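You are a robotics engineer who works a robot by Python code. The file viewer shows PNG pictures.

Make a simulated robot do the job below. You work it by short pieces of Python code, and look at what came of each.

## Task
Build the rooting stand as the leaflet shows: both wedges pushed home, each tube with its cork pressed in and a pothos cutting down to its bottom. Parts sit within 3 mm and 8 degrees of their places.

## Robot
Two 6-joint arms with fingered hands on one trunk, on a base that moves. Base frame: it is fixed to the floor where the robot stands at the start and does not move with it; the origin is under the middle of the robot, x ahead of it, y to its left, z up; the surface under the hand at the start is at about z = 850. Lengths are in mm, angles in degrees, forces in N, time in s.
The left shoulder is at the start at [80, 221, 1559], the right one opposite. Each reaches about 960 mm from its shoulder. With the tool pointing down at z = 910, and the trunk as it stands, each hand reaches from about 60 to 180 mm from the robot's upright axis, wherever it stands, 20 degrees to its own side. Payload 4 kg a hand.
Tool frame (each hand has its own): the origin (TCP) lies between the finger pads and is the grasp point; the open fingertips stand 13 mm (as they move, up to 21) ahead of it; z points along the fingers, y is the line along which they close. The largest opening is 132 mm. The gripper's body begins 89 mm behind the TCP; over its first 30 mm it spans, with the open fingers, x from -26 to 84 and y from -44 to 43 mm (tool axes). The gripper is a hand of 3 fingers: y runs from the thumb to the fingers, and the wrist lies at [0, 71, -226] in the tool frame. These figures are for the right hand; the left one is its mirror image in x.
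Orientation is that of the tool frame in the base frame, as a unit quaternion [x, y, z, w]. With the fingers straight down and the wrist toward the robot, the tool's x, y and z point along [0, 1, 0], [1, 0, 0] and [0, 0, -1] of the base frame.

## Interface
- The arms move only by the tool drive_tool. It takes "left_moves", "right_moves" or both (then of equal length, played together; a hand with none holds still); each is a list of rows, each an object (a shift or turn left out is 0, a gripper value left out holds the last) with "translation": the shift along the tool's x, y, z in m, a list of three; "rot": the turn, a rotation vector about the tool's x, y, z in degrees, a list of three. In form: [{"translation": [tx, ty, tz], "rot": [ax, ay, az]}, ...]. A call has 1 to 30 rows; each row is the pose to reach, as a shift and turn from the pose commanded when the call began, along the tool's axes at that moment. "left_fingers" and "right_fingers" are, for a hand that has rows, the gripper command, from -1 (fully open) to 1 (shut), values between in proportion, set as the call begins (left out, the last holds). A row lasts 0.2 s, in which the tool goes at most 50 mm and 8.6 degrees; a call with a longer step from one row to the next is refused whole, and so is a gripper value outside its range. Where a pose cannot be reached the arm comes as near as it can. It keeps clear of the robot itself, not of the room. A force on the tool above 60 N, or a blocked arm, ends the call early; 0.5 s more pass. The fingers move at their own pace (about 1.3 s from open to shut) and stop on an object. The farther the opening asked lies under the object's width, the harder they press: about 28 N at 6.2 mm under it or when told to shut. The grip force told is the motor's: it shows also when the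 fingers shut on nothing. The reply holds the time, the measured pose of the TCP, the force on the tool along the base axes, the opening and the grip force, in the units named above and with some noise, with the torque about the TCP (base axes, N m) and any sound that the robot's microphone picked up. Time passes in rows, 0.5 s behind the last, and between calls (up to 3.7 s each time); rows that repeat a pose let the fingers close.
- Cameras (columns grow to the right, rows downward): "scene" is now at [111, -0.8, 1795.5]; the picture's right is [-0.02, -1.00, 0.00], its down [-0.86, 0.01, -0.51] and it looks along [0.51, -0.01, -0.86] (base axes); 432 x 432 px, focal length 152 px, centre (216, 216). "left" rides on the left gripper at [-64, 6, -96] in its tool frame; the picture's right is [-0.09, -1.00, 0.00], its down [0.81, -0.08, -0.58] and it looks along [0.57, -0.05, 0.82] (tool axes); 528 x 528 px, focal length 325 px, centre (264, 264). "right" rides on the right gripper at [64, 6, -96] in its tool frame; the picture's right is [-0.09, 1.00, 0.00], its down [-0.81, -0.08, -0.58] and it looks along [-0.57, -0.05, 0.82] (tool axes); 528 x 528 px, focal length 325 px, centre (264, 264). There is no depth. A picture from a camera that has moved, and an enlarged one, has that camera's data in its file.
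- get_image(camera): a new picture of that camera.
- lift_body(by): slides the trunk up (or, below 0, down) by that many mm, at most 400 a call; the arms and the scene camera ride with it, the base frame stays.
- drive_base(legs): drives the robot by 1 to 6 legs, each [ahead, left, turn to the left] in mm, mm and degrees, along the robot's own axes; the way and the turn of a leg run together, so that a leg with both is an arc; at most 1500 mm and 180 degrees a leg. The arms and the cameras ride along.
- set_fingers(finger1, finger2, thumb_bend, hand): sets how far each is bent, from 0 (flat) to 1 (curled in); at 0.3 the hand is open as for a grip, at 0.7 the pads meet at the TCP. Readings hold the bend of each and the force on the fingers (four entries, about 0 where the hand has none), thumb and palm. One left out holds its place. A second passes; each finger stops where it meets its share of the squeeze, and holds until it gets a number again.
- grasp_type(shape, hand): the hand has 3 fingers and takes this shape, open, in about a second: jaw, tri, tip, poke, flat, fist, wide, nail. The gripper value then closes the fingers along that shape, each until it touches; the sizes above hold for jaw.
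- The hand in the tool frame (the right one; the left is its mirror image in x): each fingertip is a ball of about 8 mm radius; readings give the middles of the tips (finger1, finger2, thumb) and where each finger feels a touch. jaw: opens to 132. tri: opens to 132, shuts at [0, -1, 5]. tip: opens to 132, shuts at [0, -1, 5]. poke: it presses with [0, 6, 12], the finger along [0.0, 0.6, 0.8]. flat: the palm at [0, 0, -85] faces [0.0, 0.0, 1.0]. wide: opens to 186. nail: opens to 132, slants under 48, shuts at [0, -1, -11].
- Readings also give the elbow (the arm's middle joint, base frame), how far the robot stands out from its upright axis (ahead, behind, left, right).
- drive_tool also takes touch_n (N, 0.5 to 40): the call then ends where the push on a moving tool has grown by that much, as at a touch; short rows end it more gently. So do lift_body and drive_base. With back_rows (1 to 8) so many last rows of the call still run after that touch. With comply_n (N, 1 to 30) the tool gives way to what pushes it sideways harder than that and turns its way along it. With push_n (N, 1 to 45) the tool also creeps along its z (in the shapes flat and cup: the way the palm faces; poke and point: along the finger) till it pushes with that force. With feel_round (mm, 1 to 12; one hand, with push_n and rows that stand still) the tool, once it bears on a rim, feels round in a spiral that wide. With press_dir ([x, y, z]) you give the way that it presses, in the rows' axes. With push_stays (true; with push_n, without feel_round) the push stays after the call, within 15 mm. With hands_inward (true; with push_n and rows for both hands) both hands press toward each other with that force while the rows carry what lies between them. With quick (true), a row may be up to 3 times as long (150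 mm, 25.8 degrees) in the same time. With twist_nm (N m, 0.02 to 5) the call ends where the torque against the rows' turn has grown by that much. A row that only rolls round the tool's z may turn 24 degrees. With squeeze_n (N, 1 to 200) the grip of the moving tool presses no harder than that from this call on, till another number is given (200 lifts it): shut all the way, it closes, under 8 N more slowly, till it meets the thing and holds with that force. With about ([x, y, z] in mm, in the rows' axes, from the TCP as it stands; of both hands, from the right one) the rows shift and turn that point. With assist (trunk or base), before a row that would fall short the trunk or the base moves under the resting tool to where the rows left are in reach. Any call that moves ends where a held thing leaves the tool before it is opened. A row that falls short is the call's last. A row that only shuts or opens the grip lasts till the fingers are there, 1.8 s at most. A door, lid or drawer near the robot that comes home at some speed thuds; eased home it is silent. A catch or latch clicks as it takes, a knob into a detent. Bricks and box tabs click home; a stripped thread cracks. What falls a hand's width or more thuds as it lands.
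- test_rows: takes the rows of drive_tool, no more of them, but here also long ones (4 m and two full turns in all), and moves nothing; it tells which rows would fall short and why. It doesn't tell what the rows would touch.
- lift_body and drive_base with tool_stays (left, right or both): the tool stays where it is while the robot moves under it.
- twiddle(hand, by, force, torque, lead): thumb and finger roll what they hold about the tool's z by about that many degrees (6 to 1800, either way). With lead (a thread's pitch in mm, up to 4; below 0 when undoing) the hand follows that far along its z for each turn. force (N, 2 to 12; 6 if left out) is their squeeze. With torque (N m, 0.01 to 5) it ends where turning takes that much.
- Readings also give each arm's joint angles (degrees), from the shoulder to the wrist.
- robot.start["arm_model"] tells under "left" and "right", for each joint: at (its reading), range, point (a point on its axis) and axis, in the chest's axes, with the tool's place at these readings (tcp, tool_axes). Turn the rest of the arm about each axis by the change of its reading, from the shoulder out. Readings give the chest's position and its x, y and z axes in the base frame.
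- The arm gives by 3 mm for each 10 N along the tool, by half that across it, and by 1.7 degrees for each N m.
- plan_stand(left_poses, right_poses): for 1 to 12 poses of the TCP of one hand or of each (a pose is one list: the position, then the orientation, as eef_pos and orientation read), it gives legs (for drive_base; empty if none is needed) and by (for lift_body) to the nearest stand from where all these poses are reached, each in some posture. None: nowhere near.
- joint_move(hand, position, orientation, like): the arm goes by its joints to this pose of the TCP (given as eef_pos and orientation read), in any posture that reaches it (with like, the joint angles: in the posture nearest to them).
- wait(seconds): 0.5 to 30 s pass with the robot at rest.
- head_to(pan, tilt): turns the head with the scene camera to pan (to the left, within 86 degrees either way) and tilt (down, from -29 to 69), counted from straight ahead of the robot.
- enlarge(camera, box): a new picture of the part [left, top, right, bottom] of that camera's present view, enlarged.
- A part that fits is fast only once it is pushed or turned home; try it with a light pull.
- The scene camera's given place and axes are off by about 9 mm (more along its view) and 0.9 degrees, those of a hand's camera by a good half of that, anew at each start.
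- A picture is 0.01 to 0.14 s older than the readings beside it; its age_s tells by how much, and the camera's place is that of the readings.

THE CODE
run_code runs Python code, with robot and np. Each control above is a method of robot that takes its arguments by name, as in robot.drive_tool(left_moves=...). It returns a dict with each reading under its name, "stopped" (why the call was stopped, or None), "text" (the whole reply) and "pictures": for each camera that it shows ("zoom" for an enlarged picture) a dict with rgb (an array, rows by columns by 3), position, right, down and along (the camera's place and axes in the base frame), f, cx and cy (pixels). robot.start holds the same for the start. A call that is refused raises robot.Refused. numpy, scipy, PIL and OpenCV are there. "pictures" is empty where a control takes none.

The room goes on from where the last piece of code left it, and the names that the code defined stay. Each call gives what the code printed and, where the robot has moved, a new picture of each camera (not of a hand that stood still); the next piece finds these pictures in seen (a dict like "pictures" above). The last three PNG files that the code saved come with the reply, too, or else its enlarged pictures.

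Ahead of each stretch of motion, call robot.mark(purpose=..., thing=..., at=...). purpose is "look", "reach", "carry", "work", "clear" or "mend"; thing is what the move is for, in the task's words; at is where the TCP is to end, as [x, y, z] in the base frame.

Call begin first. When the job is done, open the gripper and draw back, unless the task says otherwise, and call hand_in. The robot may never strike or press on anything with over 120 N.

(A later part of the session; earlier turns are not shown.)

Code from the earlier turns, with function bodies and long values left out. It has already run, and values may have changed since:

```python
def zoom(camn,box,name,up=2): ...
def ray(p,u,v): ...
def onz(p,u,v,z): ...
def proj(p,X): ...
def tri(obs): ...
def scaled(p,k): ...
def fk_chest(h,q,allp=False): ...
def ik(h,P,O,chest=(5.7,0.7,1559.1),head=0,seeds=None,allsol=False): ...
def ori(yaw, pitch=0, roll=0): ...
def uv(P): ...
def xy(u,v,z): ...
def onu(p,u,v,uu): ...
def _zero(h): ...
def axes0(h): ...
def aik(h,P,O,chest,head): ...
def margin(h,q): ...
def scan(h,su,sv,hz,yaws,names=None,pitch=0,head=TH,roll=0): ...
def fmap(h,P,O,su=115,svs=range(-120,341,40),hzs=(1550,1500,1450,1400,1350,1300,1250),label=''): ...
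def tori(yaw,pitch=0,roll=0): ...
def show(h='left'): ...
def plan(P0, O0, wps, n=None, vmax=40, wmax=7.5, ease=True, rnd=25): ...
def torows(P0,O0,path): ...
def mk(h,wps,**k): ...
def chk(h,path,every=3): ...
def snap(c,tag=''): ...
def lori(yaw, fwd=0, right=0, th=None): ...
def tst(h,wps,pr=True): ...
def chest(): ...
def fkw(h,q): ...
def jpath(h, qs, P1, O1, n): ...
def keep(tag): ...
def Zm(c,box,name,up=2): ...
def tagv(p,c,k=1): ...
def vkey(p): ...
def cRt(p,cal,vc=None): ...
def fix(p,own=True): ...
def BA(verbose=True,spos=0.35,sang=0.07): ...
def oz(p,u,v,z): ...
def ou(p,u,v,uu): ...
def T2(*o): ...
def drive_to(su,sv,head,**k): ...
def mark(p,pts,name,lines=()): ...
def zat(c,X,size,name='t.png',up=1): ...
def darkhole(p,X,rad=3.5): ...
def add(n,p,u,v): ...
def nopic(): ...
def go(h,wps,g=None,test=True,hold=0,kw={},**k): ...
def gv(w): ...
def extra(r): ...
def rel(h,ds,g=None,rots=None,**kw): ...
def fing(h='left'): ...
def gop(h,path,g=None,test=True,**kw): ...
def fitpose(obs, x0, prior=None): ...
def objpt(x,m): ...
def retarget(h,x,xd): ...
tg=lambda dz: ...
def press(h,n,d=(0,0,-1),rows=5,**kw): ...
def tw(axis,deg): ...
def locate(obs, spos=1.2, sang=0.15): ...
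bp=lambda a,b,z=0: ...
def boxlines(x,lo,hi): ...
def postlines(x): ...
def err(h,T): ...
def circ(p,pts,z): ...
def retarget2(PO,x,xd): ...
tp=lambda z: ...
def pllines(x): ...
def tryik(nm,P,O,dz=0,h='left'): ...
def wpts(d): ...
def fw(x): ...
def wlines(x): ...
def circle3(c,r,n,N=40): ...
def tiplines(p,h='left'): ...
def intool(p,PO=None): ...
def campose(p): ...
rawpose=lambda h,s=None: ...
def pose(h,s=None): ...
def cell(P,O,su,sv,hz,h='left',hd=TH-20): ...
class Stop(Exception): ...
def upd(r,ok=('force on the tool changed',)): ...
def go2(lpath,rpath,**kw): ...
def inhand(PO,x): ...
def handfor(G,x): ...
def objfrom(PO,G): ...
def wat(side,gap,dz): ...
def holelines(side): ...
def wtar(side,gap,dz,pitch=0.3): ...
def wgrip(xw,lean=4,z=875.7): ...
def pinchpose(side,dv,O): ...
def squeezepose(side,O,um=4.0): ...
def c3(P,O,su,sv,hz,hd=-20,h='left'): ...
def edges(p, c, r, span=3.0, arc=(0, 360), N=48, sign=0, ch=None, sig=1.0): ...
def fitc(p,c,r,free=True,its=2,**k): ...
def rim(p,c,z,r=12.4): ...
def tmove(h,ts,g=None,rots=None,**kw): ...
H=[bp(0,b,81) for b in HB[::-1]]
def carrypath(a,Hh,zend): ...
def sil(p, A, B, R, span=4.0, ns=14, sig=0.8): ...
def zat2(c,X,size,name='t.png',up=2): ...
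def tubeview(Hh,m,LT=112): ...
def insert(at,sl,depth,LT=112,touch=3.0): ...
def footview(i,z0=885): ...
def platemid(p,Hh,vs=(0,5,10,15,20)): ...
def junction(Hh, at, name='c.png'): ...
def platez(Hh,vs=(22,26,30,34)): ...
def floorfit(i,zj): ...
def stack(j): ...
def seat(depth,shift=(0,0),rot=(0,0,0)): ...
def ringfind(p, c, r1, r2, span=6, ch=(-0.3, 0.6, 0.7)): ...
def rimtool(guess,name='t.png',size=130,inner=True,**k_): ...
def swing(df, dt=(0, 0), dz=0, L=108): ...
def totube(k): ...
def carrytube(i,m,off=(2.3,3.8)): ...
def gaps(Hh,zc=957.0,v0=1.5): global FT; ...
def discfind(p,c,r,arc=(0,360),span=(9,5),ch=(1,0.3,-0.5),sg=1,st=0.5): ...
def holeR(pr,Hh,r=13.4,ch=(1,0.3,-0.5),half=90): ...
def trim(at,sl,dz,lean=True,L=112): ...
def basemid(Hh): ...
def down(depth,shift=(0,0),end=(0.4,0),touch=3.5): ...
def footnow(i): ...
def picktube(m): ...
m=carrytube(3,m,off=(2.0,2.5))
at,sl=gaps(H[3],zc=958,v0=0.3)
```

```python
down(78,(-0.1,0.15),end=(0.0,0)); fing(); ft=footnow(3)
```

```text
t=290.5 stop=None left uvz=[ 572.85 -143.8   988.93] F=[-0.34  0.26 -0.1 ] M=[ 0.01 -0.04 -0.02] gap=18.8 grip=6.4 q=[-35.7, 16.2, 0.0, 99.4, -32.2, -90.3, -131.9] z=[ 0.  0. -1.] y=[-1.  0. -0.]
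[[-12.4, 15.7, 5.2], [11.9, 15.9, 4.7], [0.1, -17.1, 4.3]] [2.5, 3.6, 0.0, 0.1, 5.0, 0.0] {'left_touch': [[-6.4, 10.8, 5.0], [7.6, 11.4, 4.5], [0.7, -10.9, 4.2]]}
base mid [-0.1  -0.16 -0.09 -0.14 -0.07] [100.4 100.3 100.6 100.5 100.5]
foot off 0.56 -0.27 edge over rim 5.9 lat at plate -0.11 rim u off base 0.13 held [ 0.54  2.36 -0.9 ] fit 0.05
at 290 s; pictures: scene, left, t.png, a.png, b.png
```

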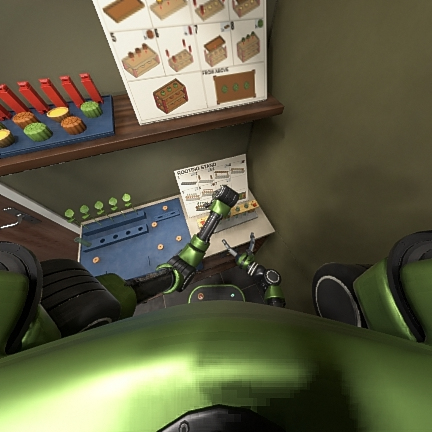

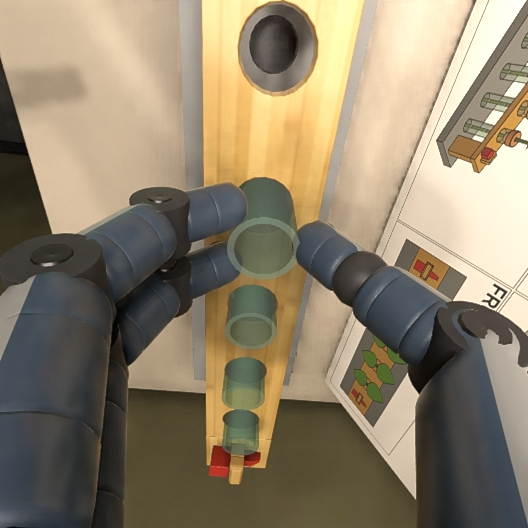

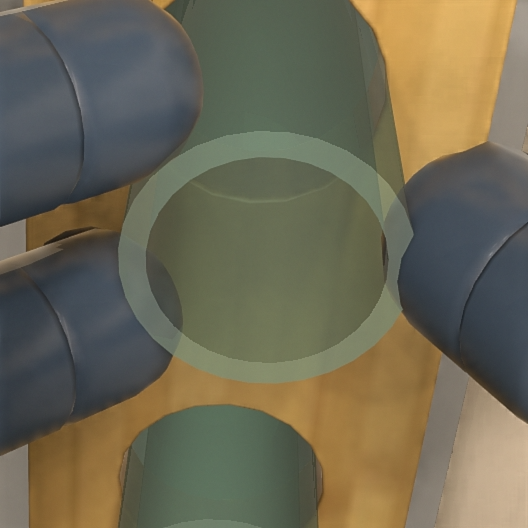

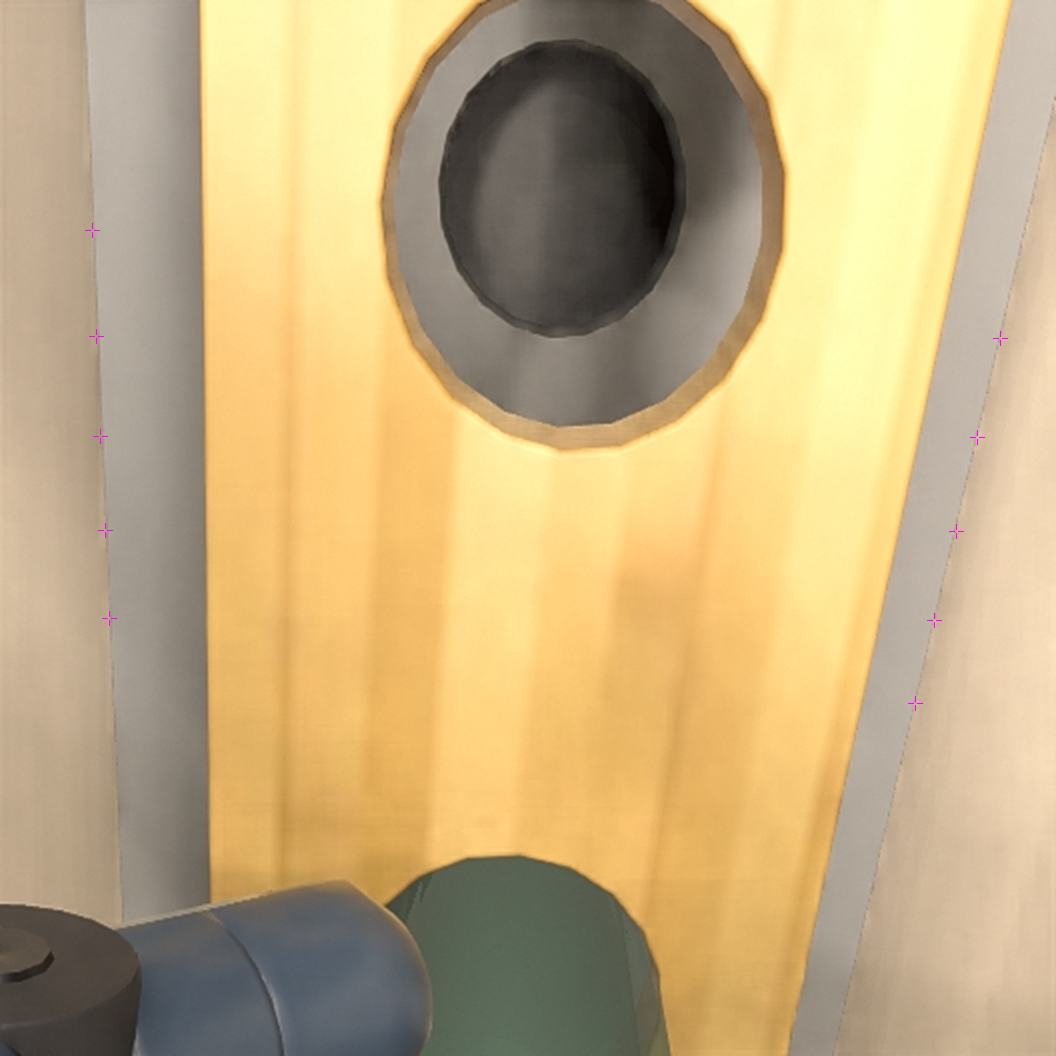

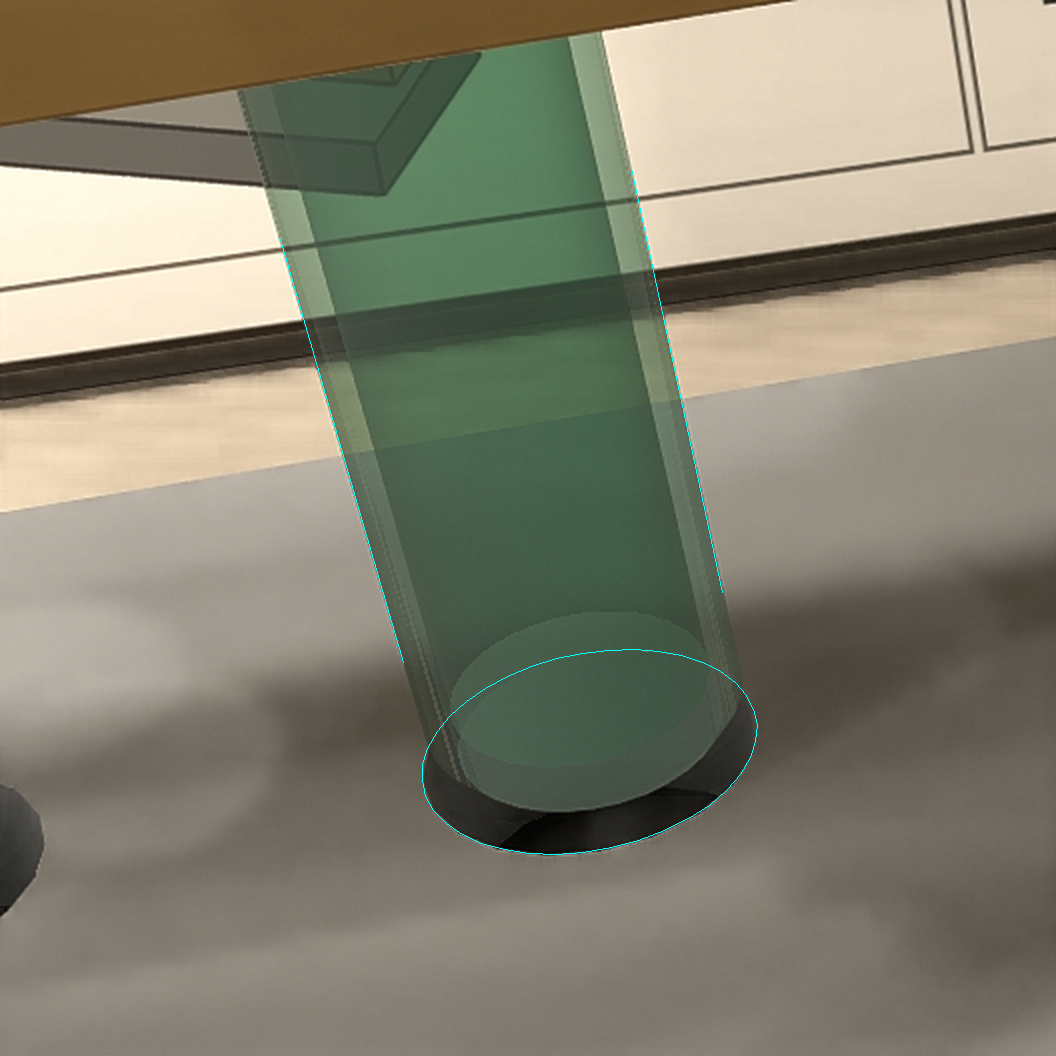

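```python
seat(17.5,(-0.1,0.15)); m,c,e,p=rimtool(m); print('held',m,c,e)
pr=zat2('right',xy(H[3][0],H[3][1],874),50,'c.png',2)
```

```text
t=292.2 stop=stopped in row 4 (left hand): the force on the tool changed by as much as was asked; the commanded pose now lies on the row's line, as far along as the tool got left uvz=[ 573.41 -145.83  972.9 ] F=[ 0.17  1.03 -0.2 ] M=[0.02 0.02 0.  ] gap=19.9 grip=7.5 q=[-35.7, 15.4, 0.0, 97.7, -32.2, -88.2, -130.6] z=[ 0.  0. -1.] y=[-1.  0. -0.]
  > stopped in row 4 (left hand): the force on the tool changed by as much as was asked; the commanded pose now lies on the row's line, as far along as the tool got
[[-12.4, 15.7, 5.2], [11.9, 15.9, 4.7], [-0.3, -17.0, 1.5]] [3.6, 4.6, 0.0, 0.0, 6.7, 0.0] {'left_touch': [[-6.7, 11.2, 4.0], [7.9, 11.6, 3.8], [1.0, -9.2, 3.9]]}
held [ 0.61  2.46 -1.44] [ 570.95 -146.44  974.33] 0.02
at 292 s; pictures: scene, left, t.png, c.png
```

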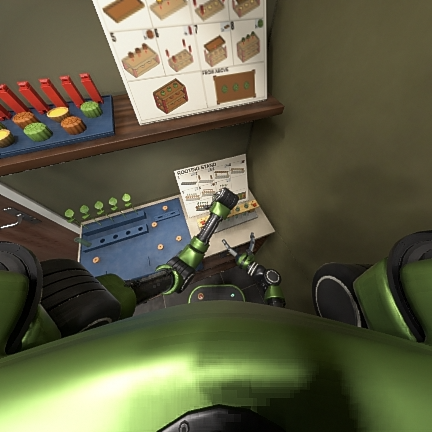

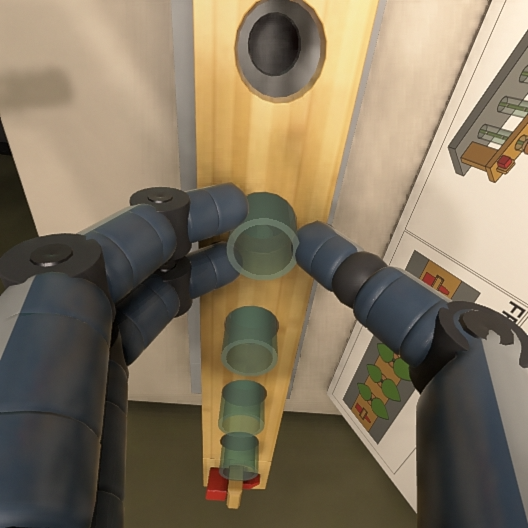

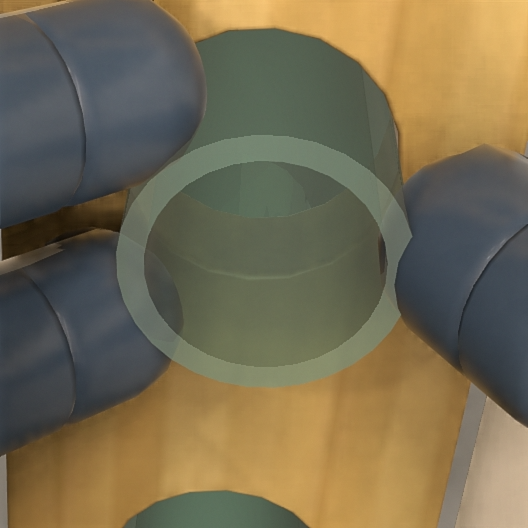

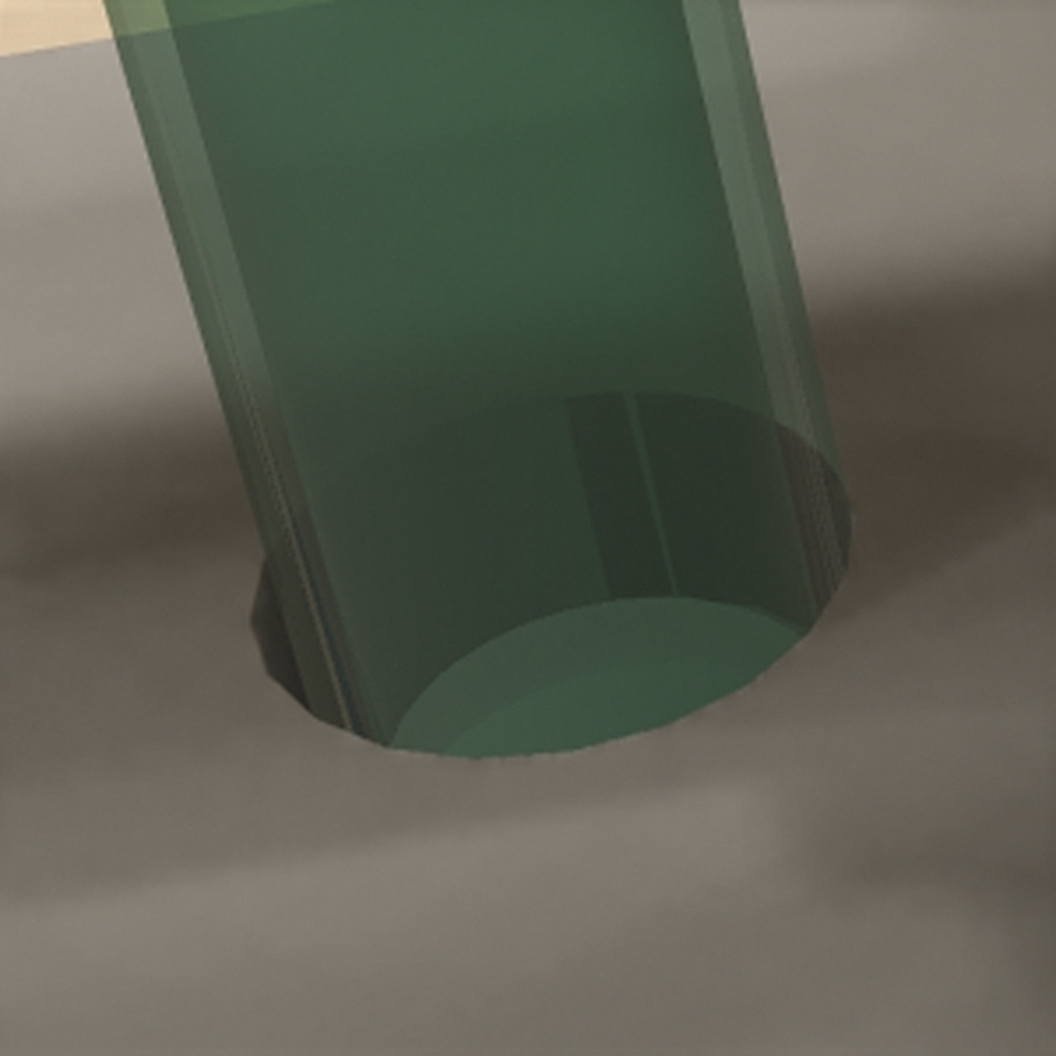

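```python
GT=np.array([0.2,3.1,-2.4])
m=totube(4)
m=picktube(m)
m=carrytube(4,m,off=(1.5,4.0))
at,sl=gaps(H[4],zc=972,v0=0.5)
```

```text
t=293.4 stop=None left uvz=[ 573.48 -145.86  973.02] F=[-0.31 -0.75  0.1 ] M=[0.   0.   0.03] gap=38.0 grip=0.1 q=[-35.7, 15.4, 0.0, 97.7, -32.2, -88.2, -130.6] z=[ 0.  0. -1.] y=[-1.  0. -0.]
t=298.6 stop=None left uvz=[ 698.13  591.94 1004.48] F=[0.36 0.35 0.  ] M=[-0.02 -0.03 -0.03] gap=38.2 grip=0.0 q=[53.6, 24.1, 0.0, 90.3, -20.3, -79.3, -151.5] z=[-0.01  0.01 -1.  ] y=[-0.43 -0.9  -0.  ]
rim [ 2.86  4.87 29.04] [698.44 586.49 975.41] 0.01
t=299.7 stop=None left uvz=[699.22 587.66 970.13] F=[-0.24  0.27  0.1 ] M=[0.01 0.02 0.01] gap=38.2 grip=0.0 q=[53.3, 22.6, 0.0, 86.9, -20.5, -74.7, -149.4] z=[-0.  0. -1.] y=[-0.43 -0.9  -0.  ]
rim [-0.12  2.46 -4.43] 0.01
t=301.3 stop=None left uvz=[699.06 587.67 969.98] F=[ 0.08 -0.59 -0.1 ] M=[-0.01  0.03  0.01] gap=19.0 grip=10.0 q=[53.4, 22.5, 0.0, 86.9, -20.4, -74.7, -149.3] z=[-0.  0. -1.] y=[-0.43 -0.9  -0.  ]
[[-12.4, 15.8, 4.6], [12.4, 16.7, 5.4], [-0.5, -15.5, 2.7]] [5.1, 5.8, 0.0, 0.0, 10.0, 0.1] {'left_touch': [[-6.2, 12.1, 4.8], [8.0, 12.1, 4.3], [1.9, -10.5, 2.7]]}
held [ 0.34  3.18 -5.31] 0.04
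t=307.1 stop=None left uvz=[ 574.44  -89.96 1073.93] F=[ 0.25 -0.37 -0.6 ] M=[-0.03  0.01 -0.02] gap=19.3 grip=12.5 q=[-31.0, 16.5, 0.0, 115.2, -30.7, -102.5, -143.0] z=[-0.01 -0.   -1.  ] y=[-1.   -0.01  0.01]
[[-11.5, 15.0, 4.1], [12.4, 16.7, 5.4], [-0.5, -15.5, 2.7]] [5.1, 6.7, 0.0, 0.0, 10.3, 0.0] {'left_touch': [[-6.5, 11.7, 3.9], [8.2, 12.2, 5.4], [1.2, -9.8, 3.0]]}
held [ 0.84  2.91 -5.34] 0.03
left off 3.9 3.4 k 0.997 hole [-1.08  0.5   0.  ] (np.float64(49.9), np.float64(0.02))
right off -1.5 -1.4 k 0.997 hole [3.04 0.82 0.  ] 0.06
off [ 4.18 -0.34] lean over 110 [-1.53 -0.03] rim off foot u -1.67 edge over rim 14.3
at 307 s; pictures: scene, left, a.png, b.png, t.png
```

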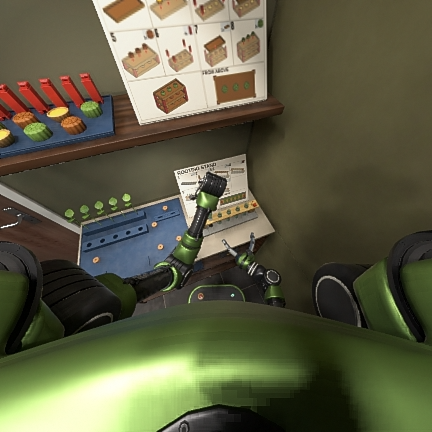

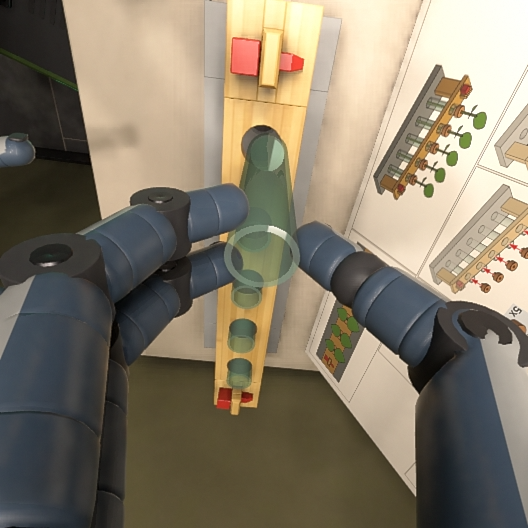

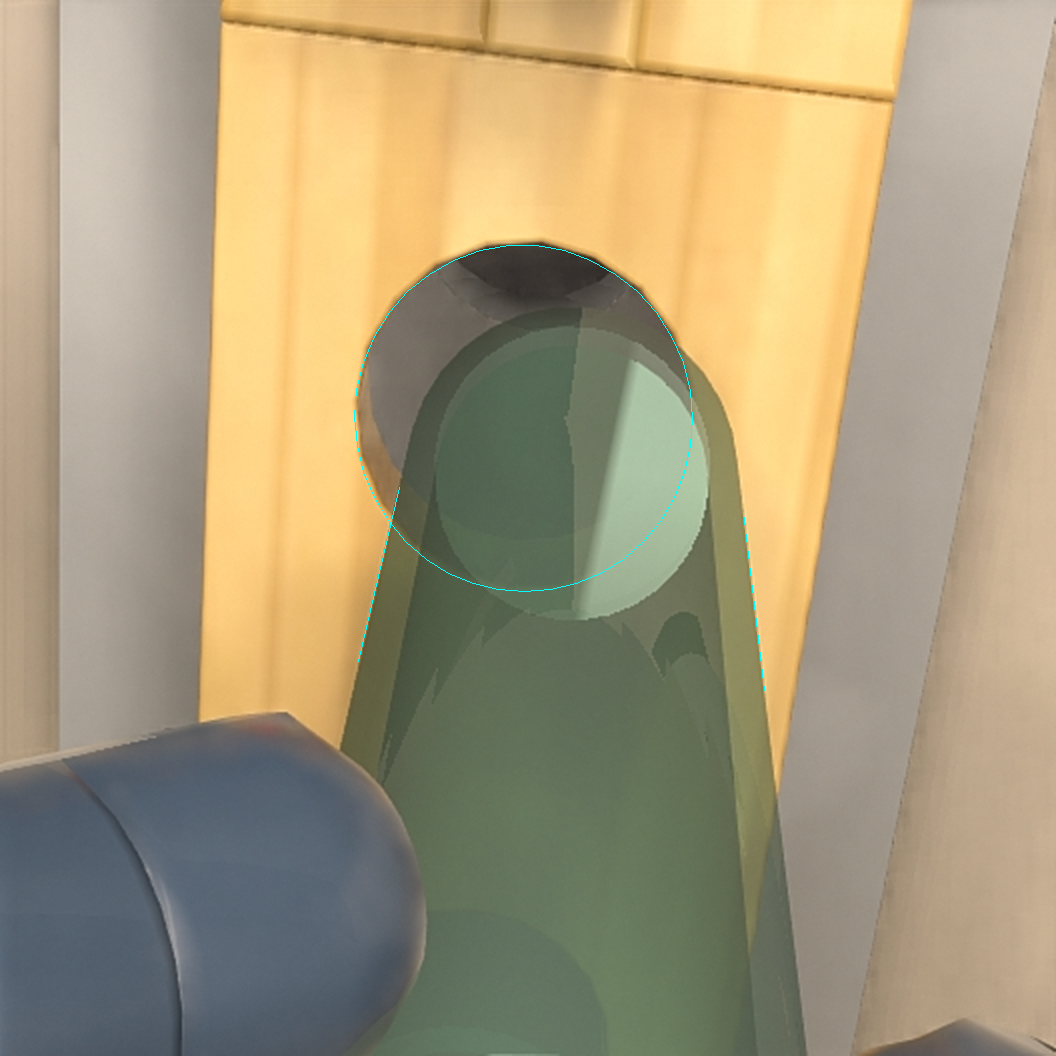

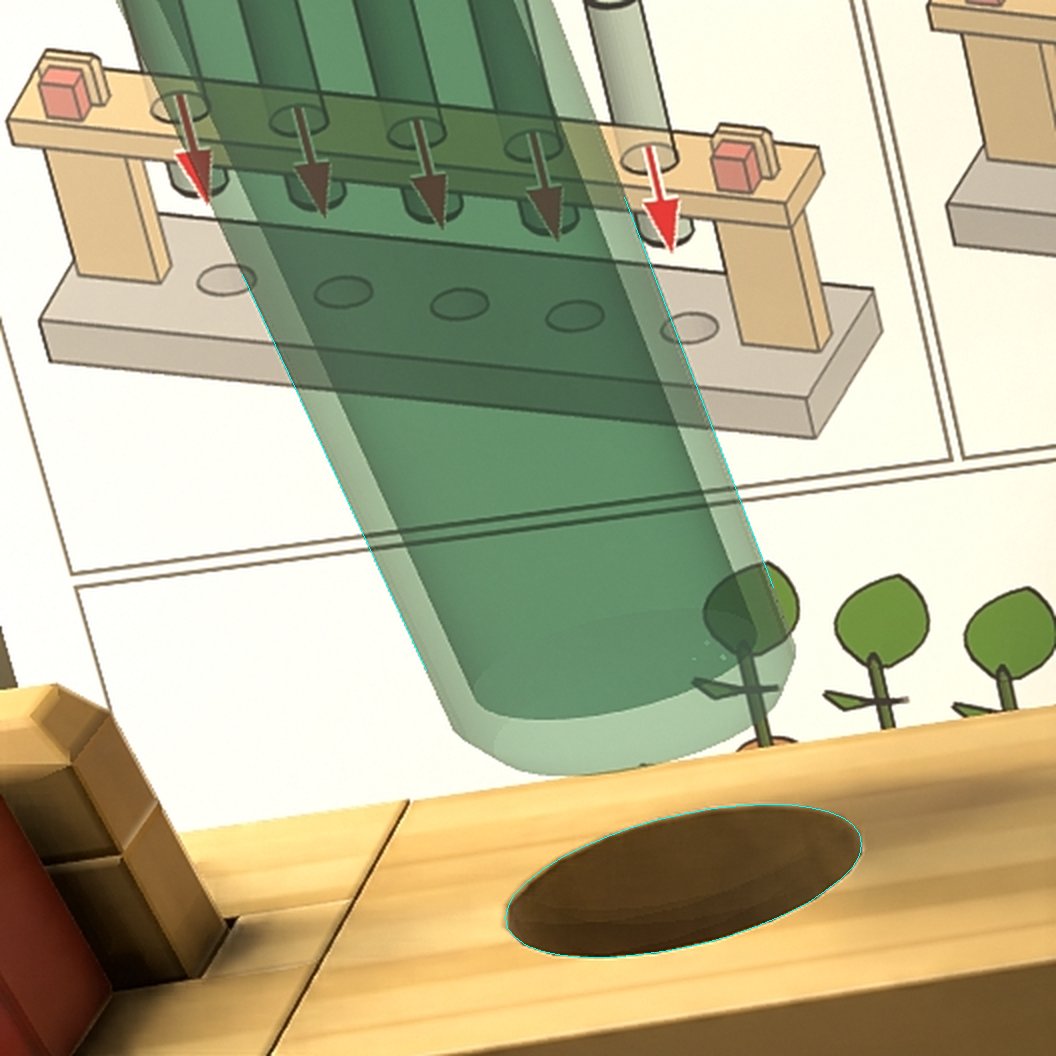

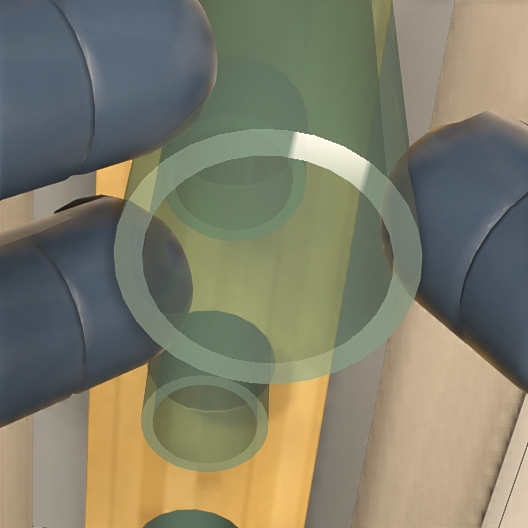

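```python
trim(at,sl,-9.3,L=124)
at,sl=gaps(H[4],zc=961,v0=0.5)
if np.hypot(*at)<2.0:
    trim(at*0.8,sl,-2.6,lean=False); at,sl=gaps(H[4],zc=958,v0=0.5)
```

```text
t=307.9 stop=None left uvz=[ 572.88  -86.71 1064.97] F=[ 0.32 -0.16 -1.2 ] M=[-0.01 -0.03  0.02] gap=19.3 grip=12.0 q=[-30.6, 15.3, 0.0, 115.3, -29.5, -101.6, -142.9] z=[-0.02 -0.01 -1.  ] y=[-1.   -0.    0.02]
left off 0.6 0.6 k 1.051 hole [-0.44  0.5   0.  ] (np.float64(49.9), np.float64(0.03))
right off 2.3 2.4 k 1.012 hole [2.92 0.83 0.  ] 0.05
off [0.47 2.53] lean over 110 [-0.02  0.44] rim off foot u -0.13 edge over rim 5.6
at 308 s; pictures: scene, left, a.png, b.png, t.png
```

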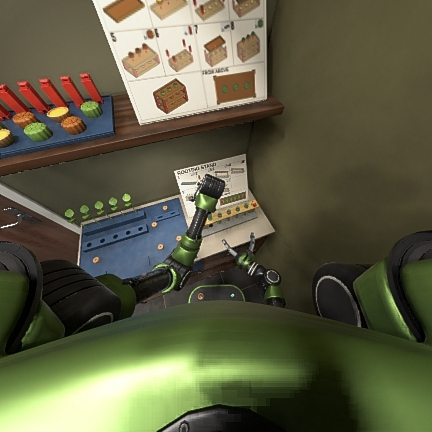

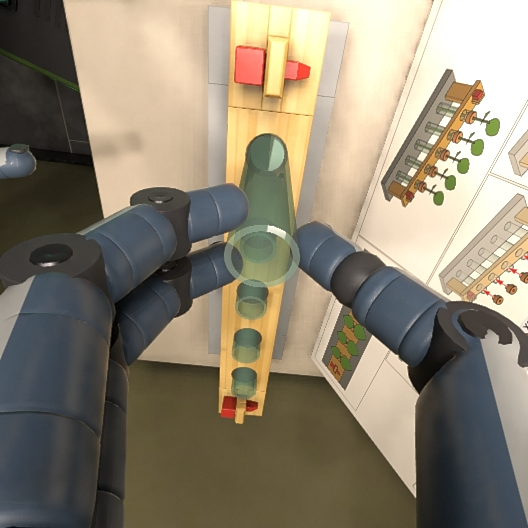

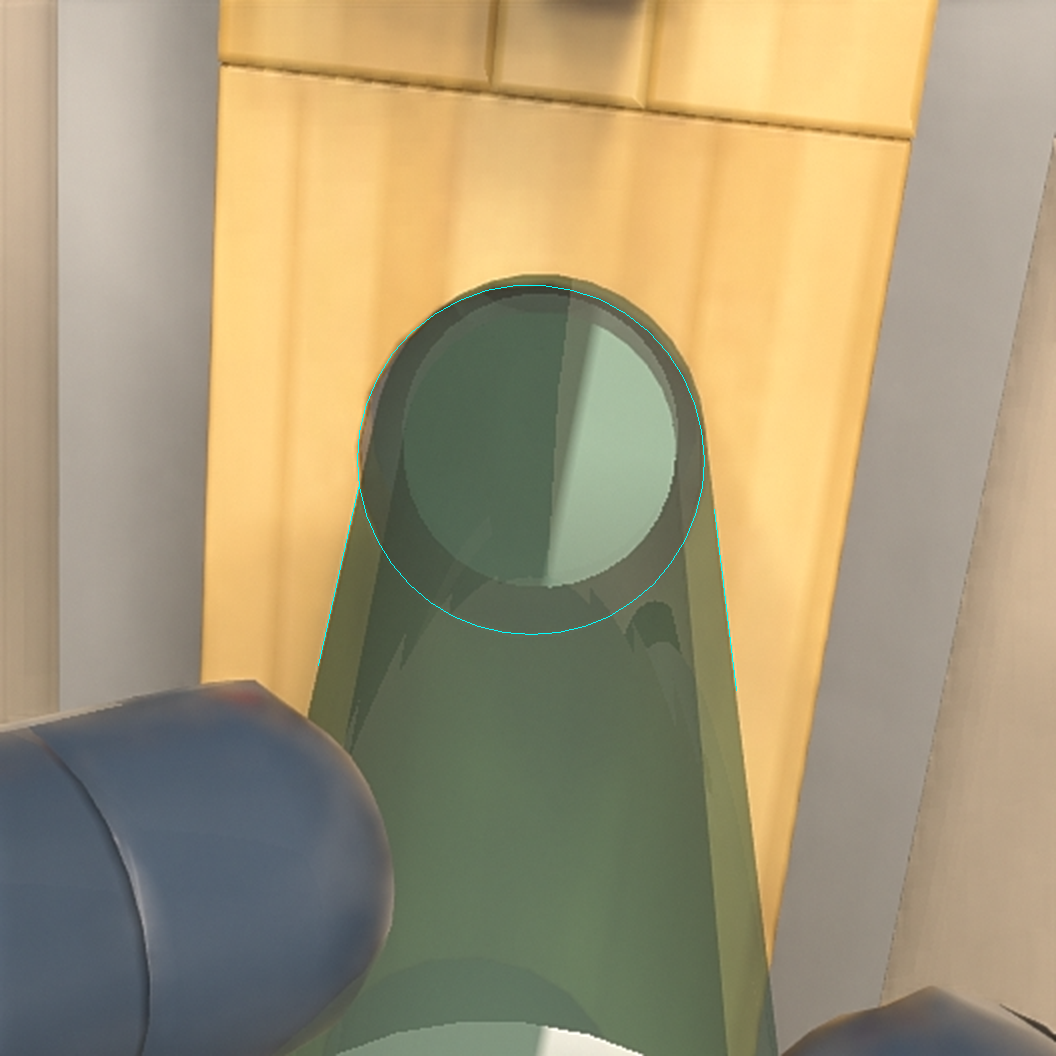

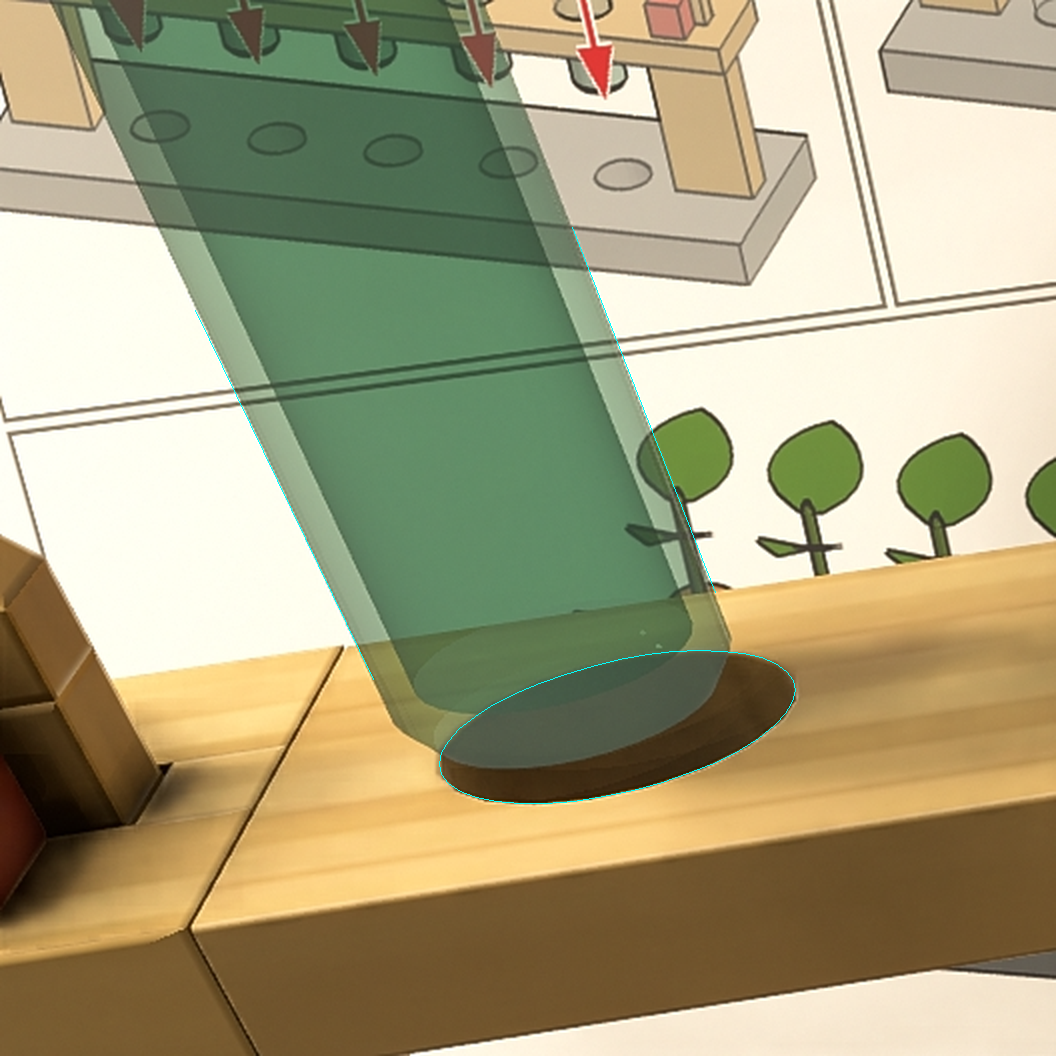

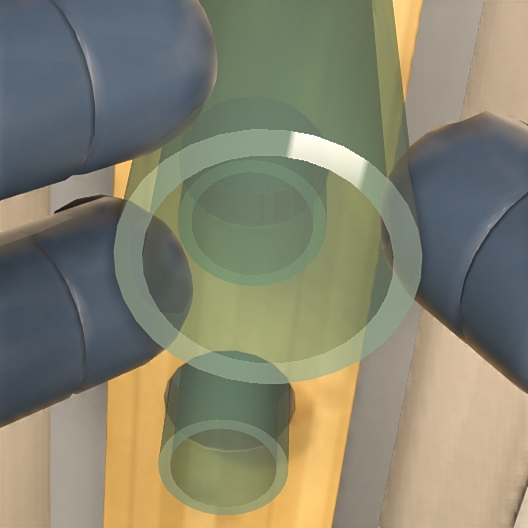

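```python
rel('left',[(-0.3,-1.3,-1.6)]); at,sl=gaps(H[4],zc=960,v0=0.5)
```

```text
t=308.8 stop=None left uvz=[ 572.67  -88.79 1063.74] F=[-0.34 -0.45 -1.2 ] M=[-0.01 -0.03 -0.04] gap=19.3 grip=12.3 q=[-30.7, 15.3, 0.0, 115.0, -29.6, -101.4, -142.6] z=[-0.02 -0.01 -1.  ] y=[-1.    0.    0.02]
left off -0.0 -0.1 k 1.012 hole [-0.08  0.5   0.  ] (np.float64(50.0), np.float64(0.04))
right off 0.9 0.9 k 1.012 hole [3.01 0.82 0.  ] 0.05
off [-0.04  0.93] lean over 110 [-0.3  -0.09] rim off foot u -0.2 edge over rim 4.3
at 309 s; pictures: scene, a.png, b.png, t.png
```

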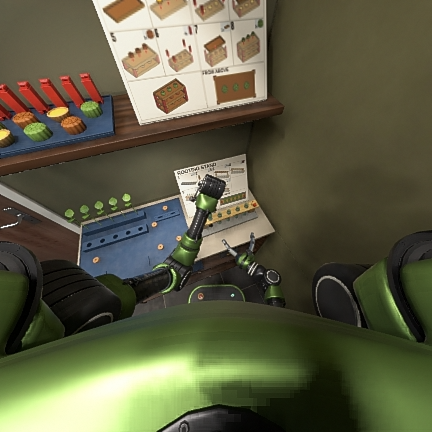

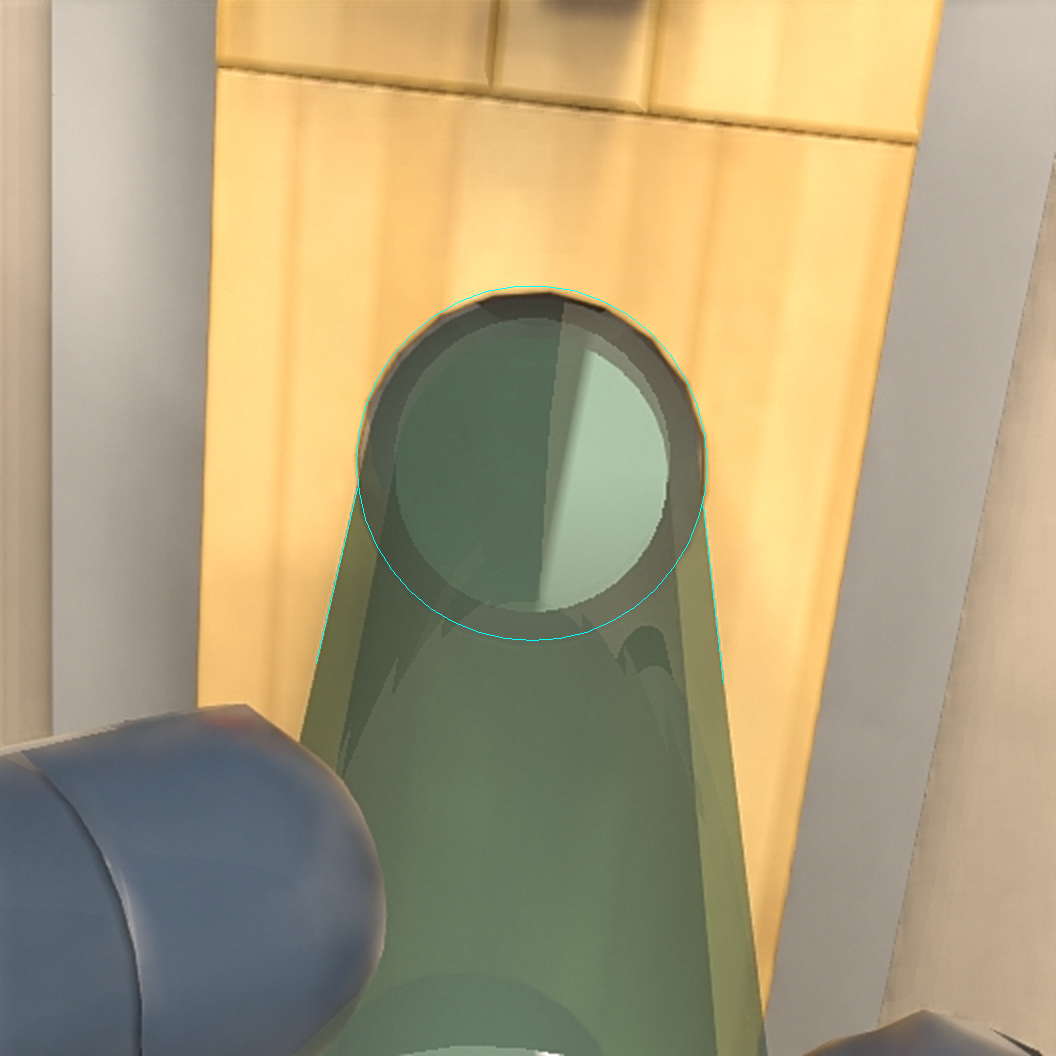

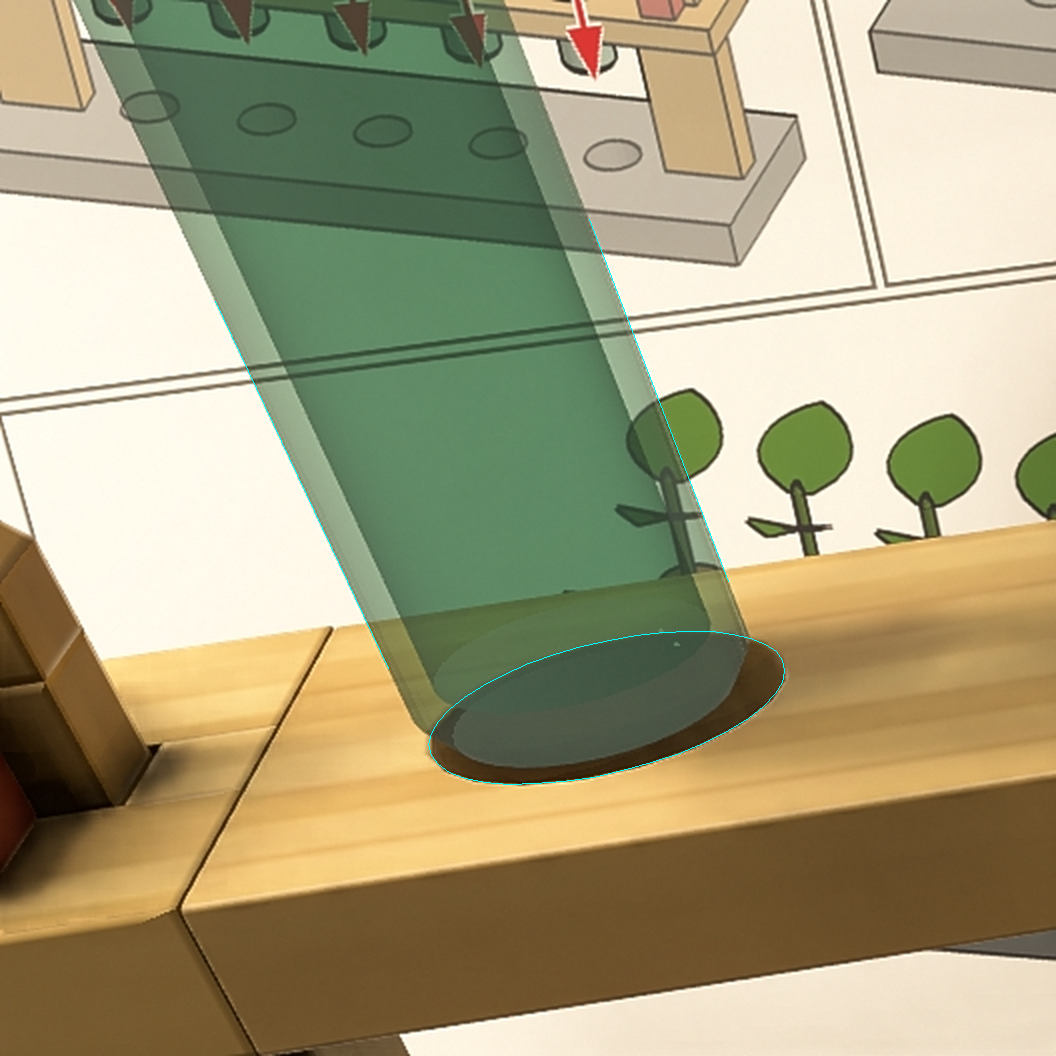

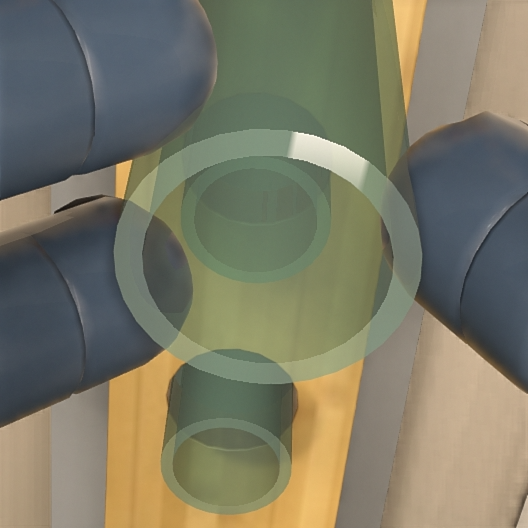

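```python
rel('left',[(0,-0.8,-2.4)]); at,sl=gaps(H[4],zc=958,v0=0.3)
if np.hypot(*at)<0.6:
    down(78,-at*0.5,end=(0.3,0)); fing(); ft=footnow(4)
```

```text
t=309.3 stop=None left uvz=[ 572.84  -89.45 1062.71] F=[0.06 0.31 0.4 ] M=[-0.02 -0.   -0.02] gap=19.3 grip=12.3 q=[-30.8, 15.2, 0.0, 114.8, -29.6, -101.2, -142.4] z=[-0.02 -0.   -1.  ] y=[-1.   -0.    0.02]
left off -0.2 -0.3 k 1.004 hole [0.29 0.3  0.  ] (np.float64(50.2), np.float64(0.02))
right off 0.5 0.6 k 1.012 hole [2.99 0.81 0.  ] 0.06
off [-0.22  0.44] lean over 110 [-0.33  0.34] rim off foot u -0.21 edge over rim 3.2
t=313.1 stop=None left uvz=[571.78 -88.91 985.4 ] F=[-0.09 -0.11 -0.8 ] M=[ 0.03  0.01 -0.05] gap=18.3 grip=7.2 q=[-30.8, 9.7, 0.0, 107.9, -29.0, -90.3, -136.2] z=[-0.02 -0.01 -1.  ] y=[-1.   -0.    0.02]
[[-11.8, 17.0, 5.1], [12.4, 16.7, 5.4], [-0.1, -16.7, 4.2]] [2.9, 3.4, 0.1, 0.0, 5.1, 0.0] {'left_touch': [[-7.3, 12.4, 4.7], [7.9, 11.5, 5.0], [0.6, -10.1, 4.2]]}
base mid [-0.69 -0.6  -0.7  -0.66 -0.65] [100.3 100.5 100.4 100.4 100.4]
foot off 0.09 -1.92 edge over rim 7.1 lat at plate -0.36 rim u off base 0.04 held [ 0.11  2.35 -5.57] fit 0.05
at 313 s; pictures: scene, left, t.png, a.png, b.png
```

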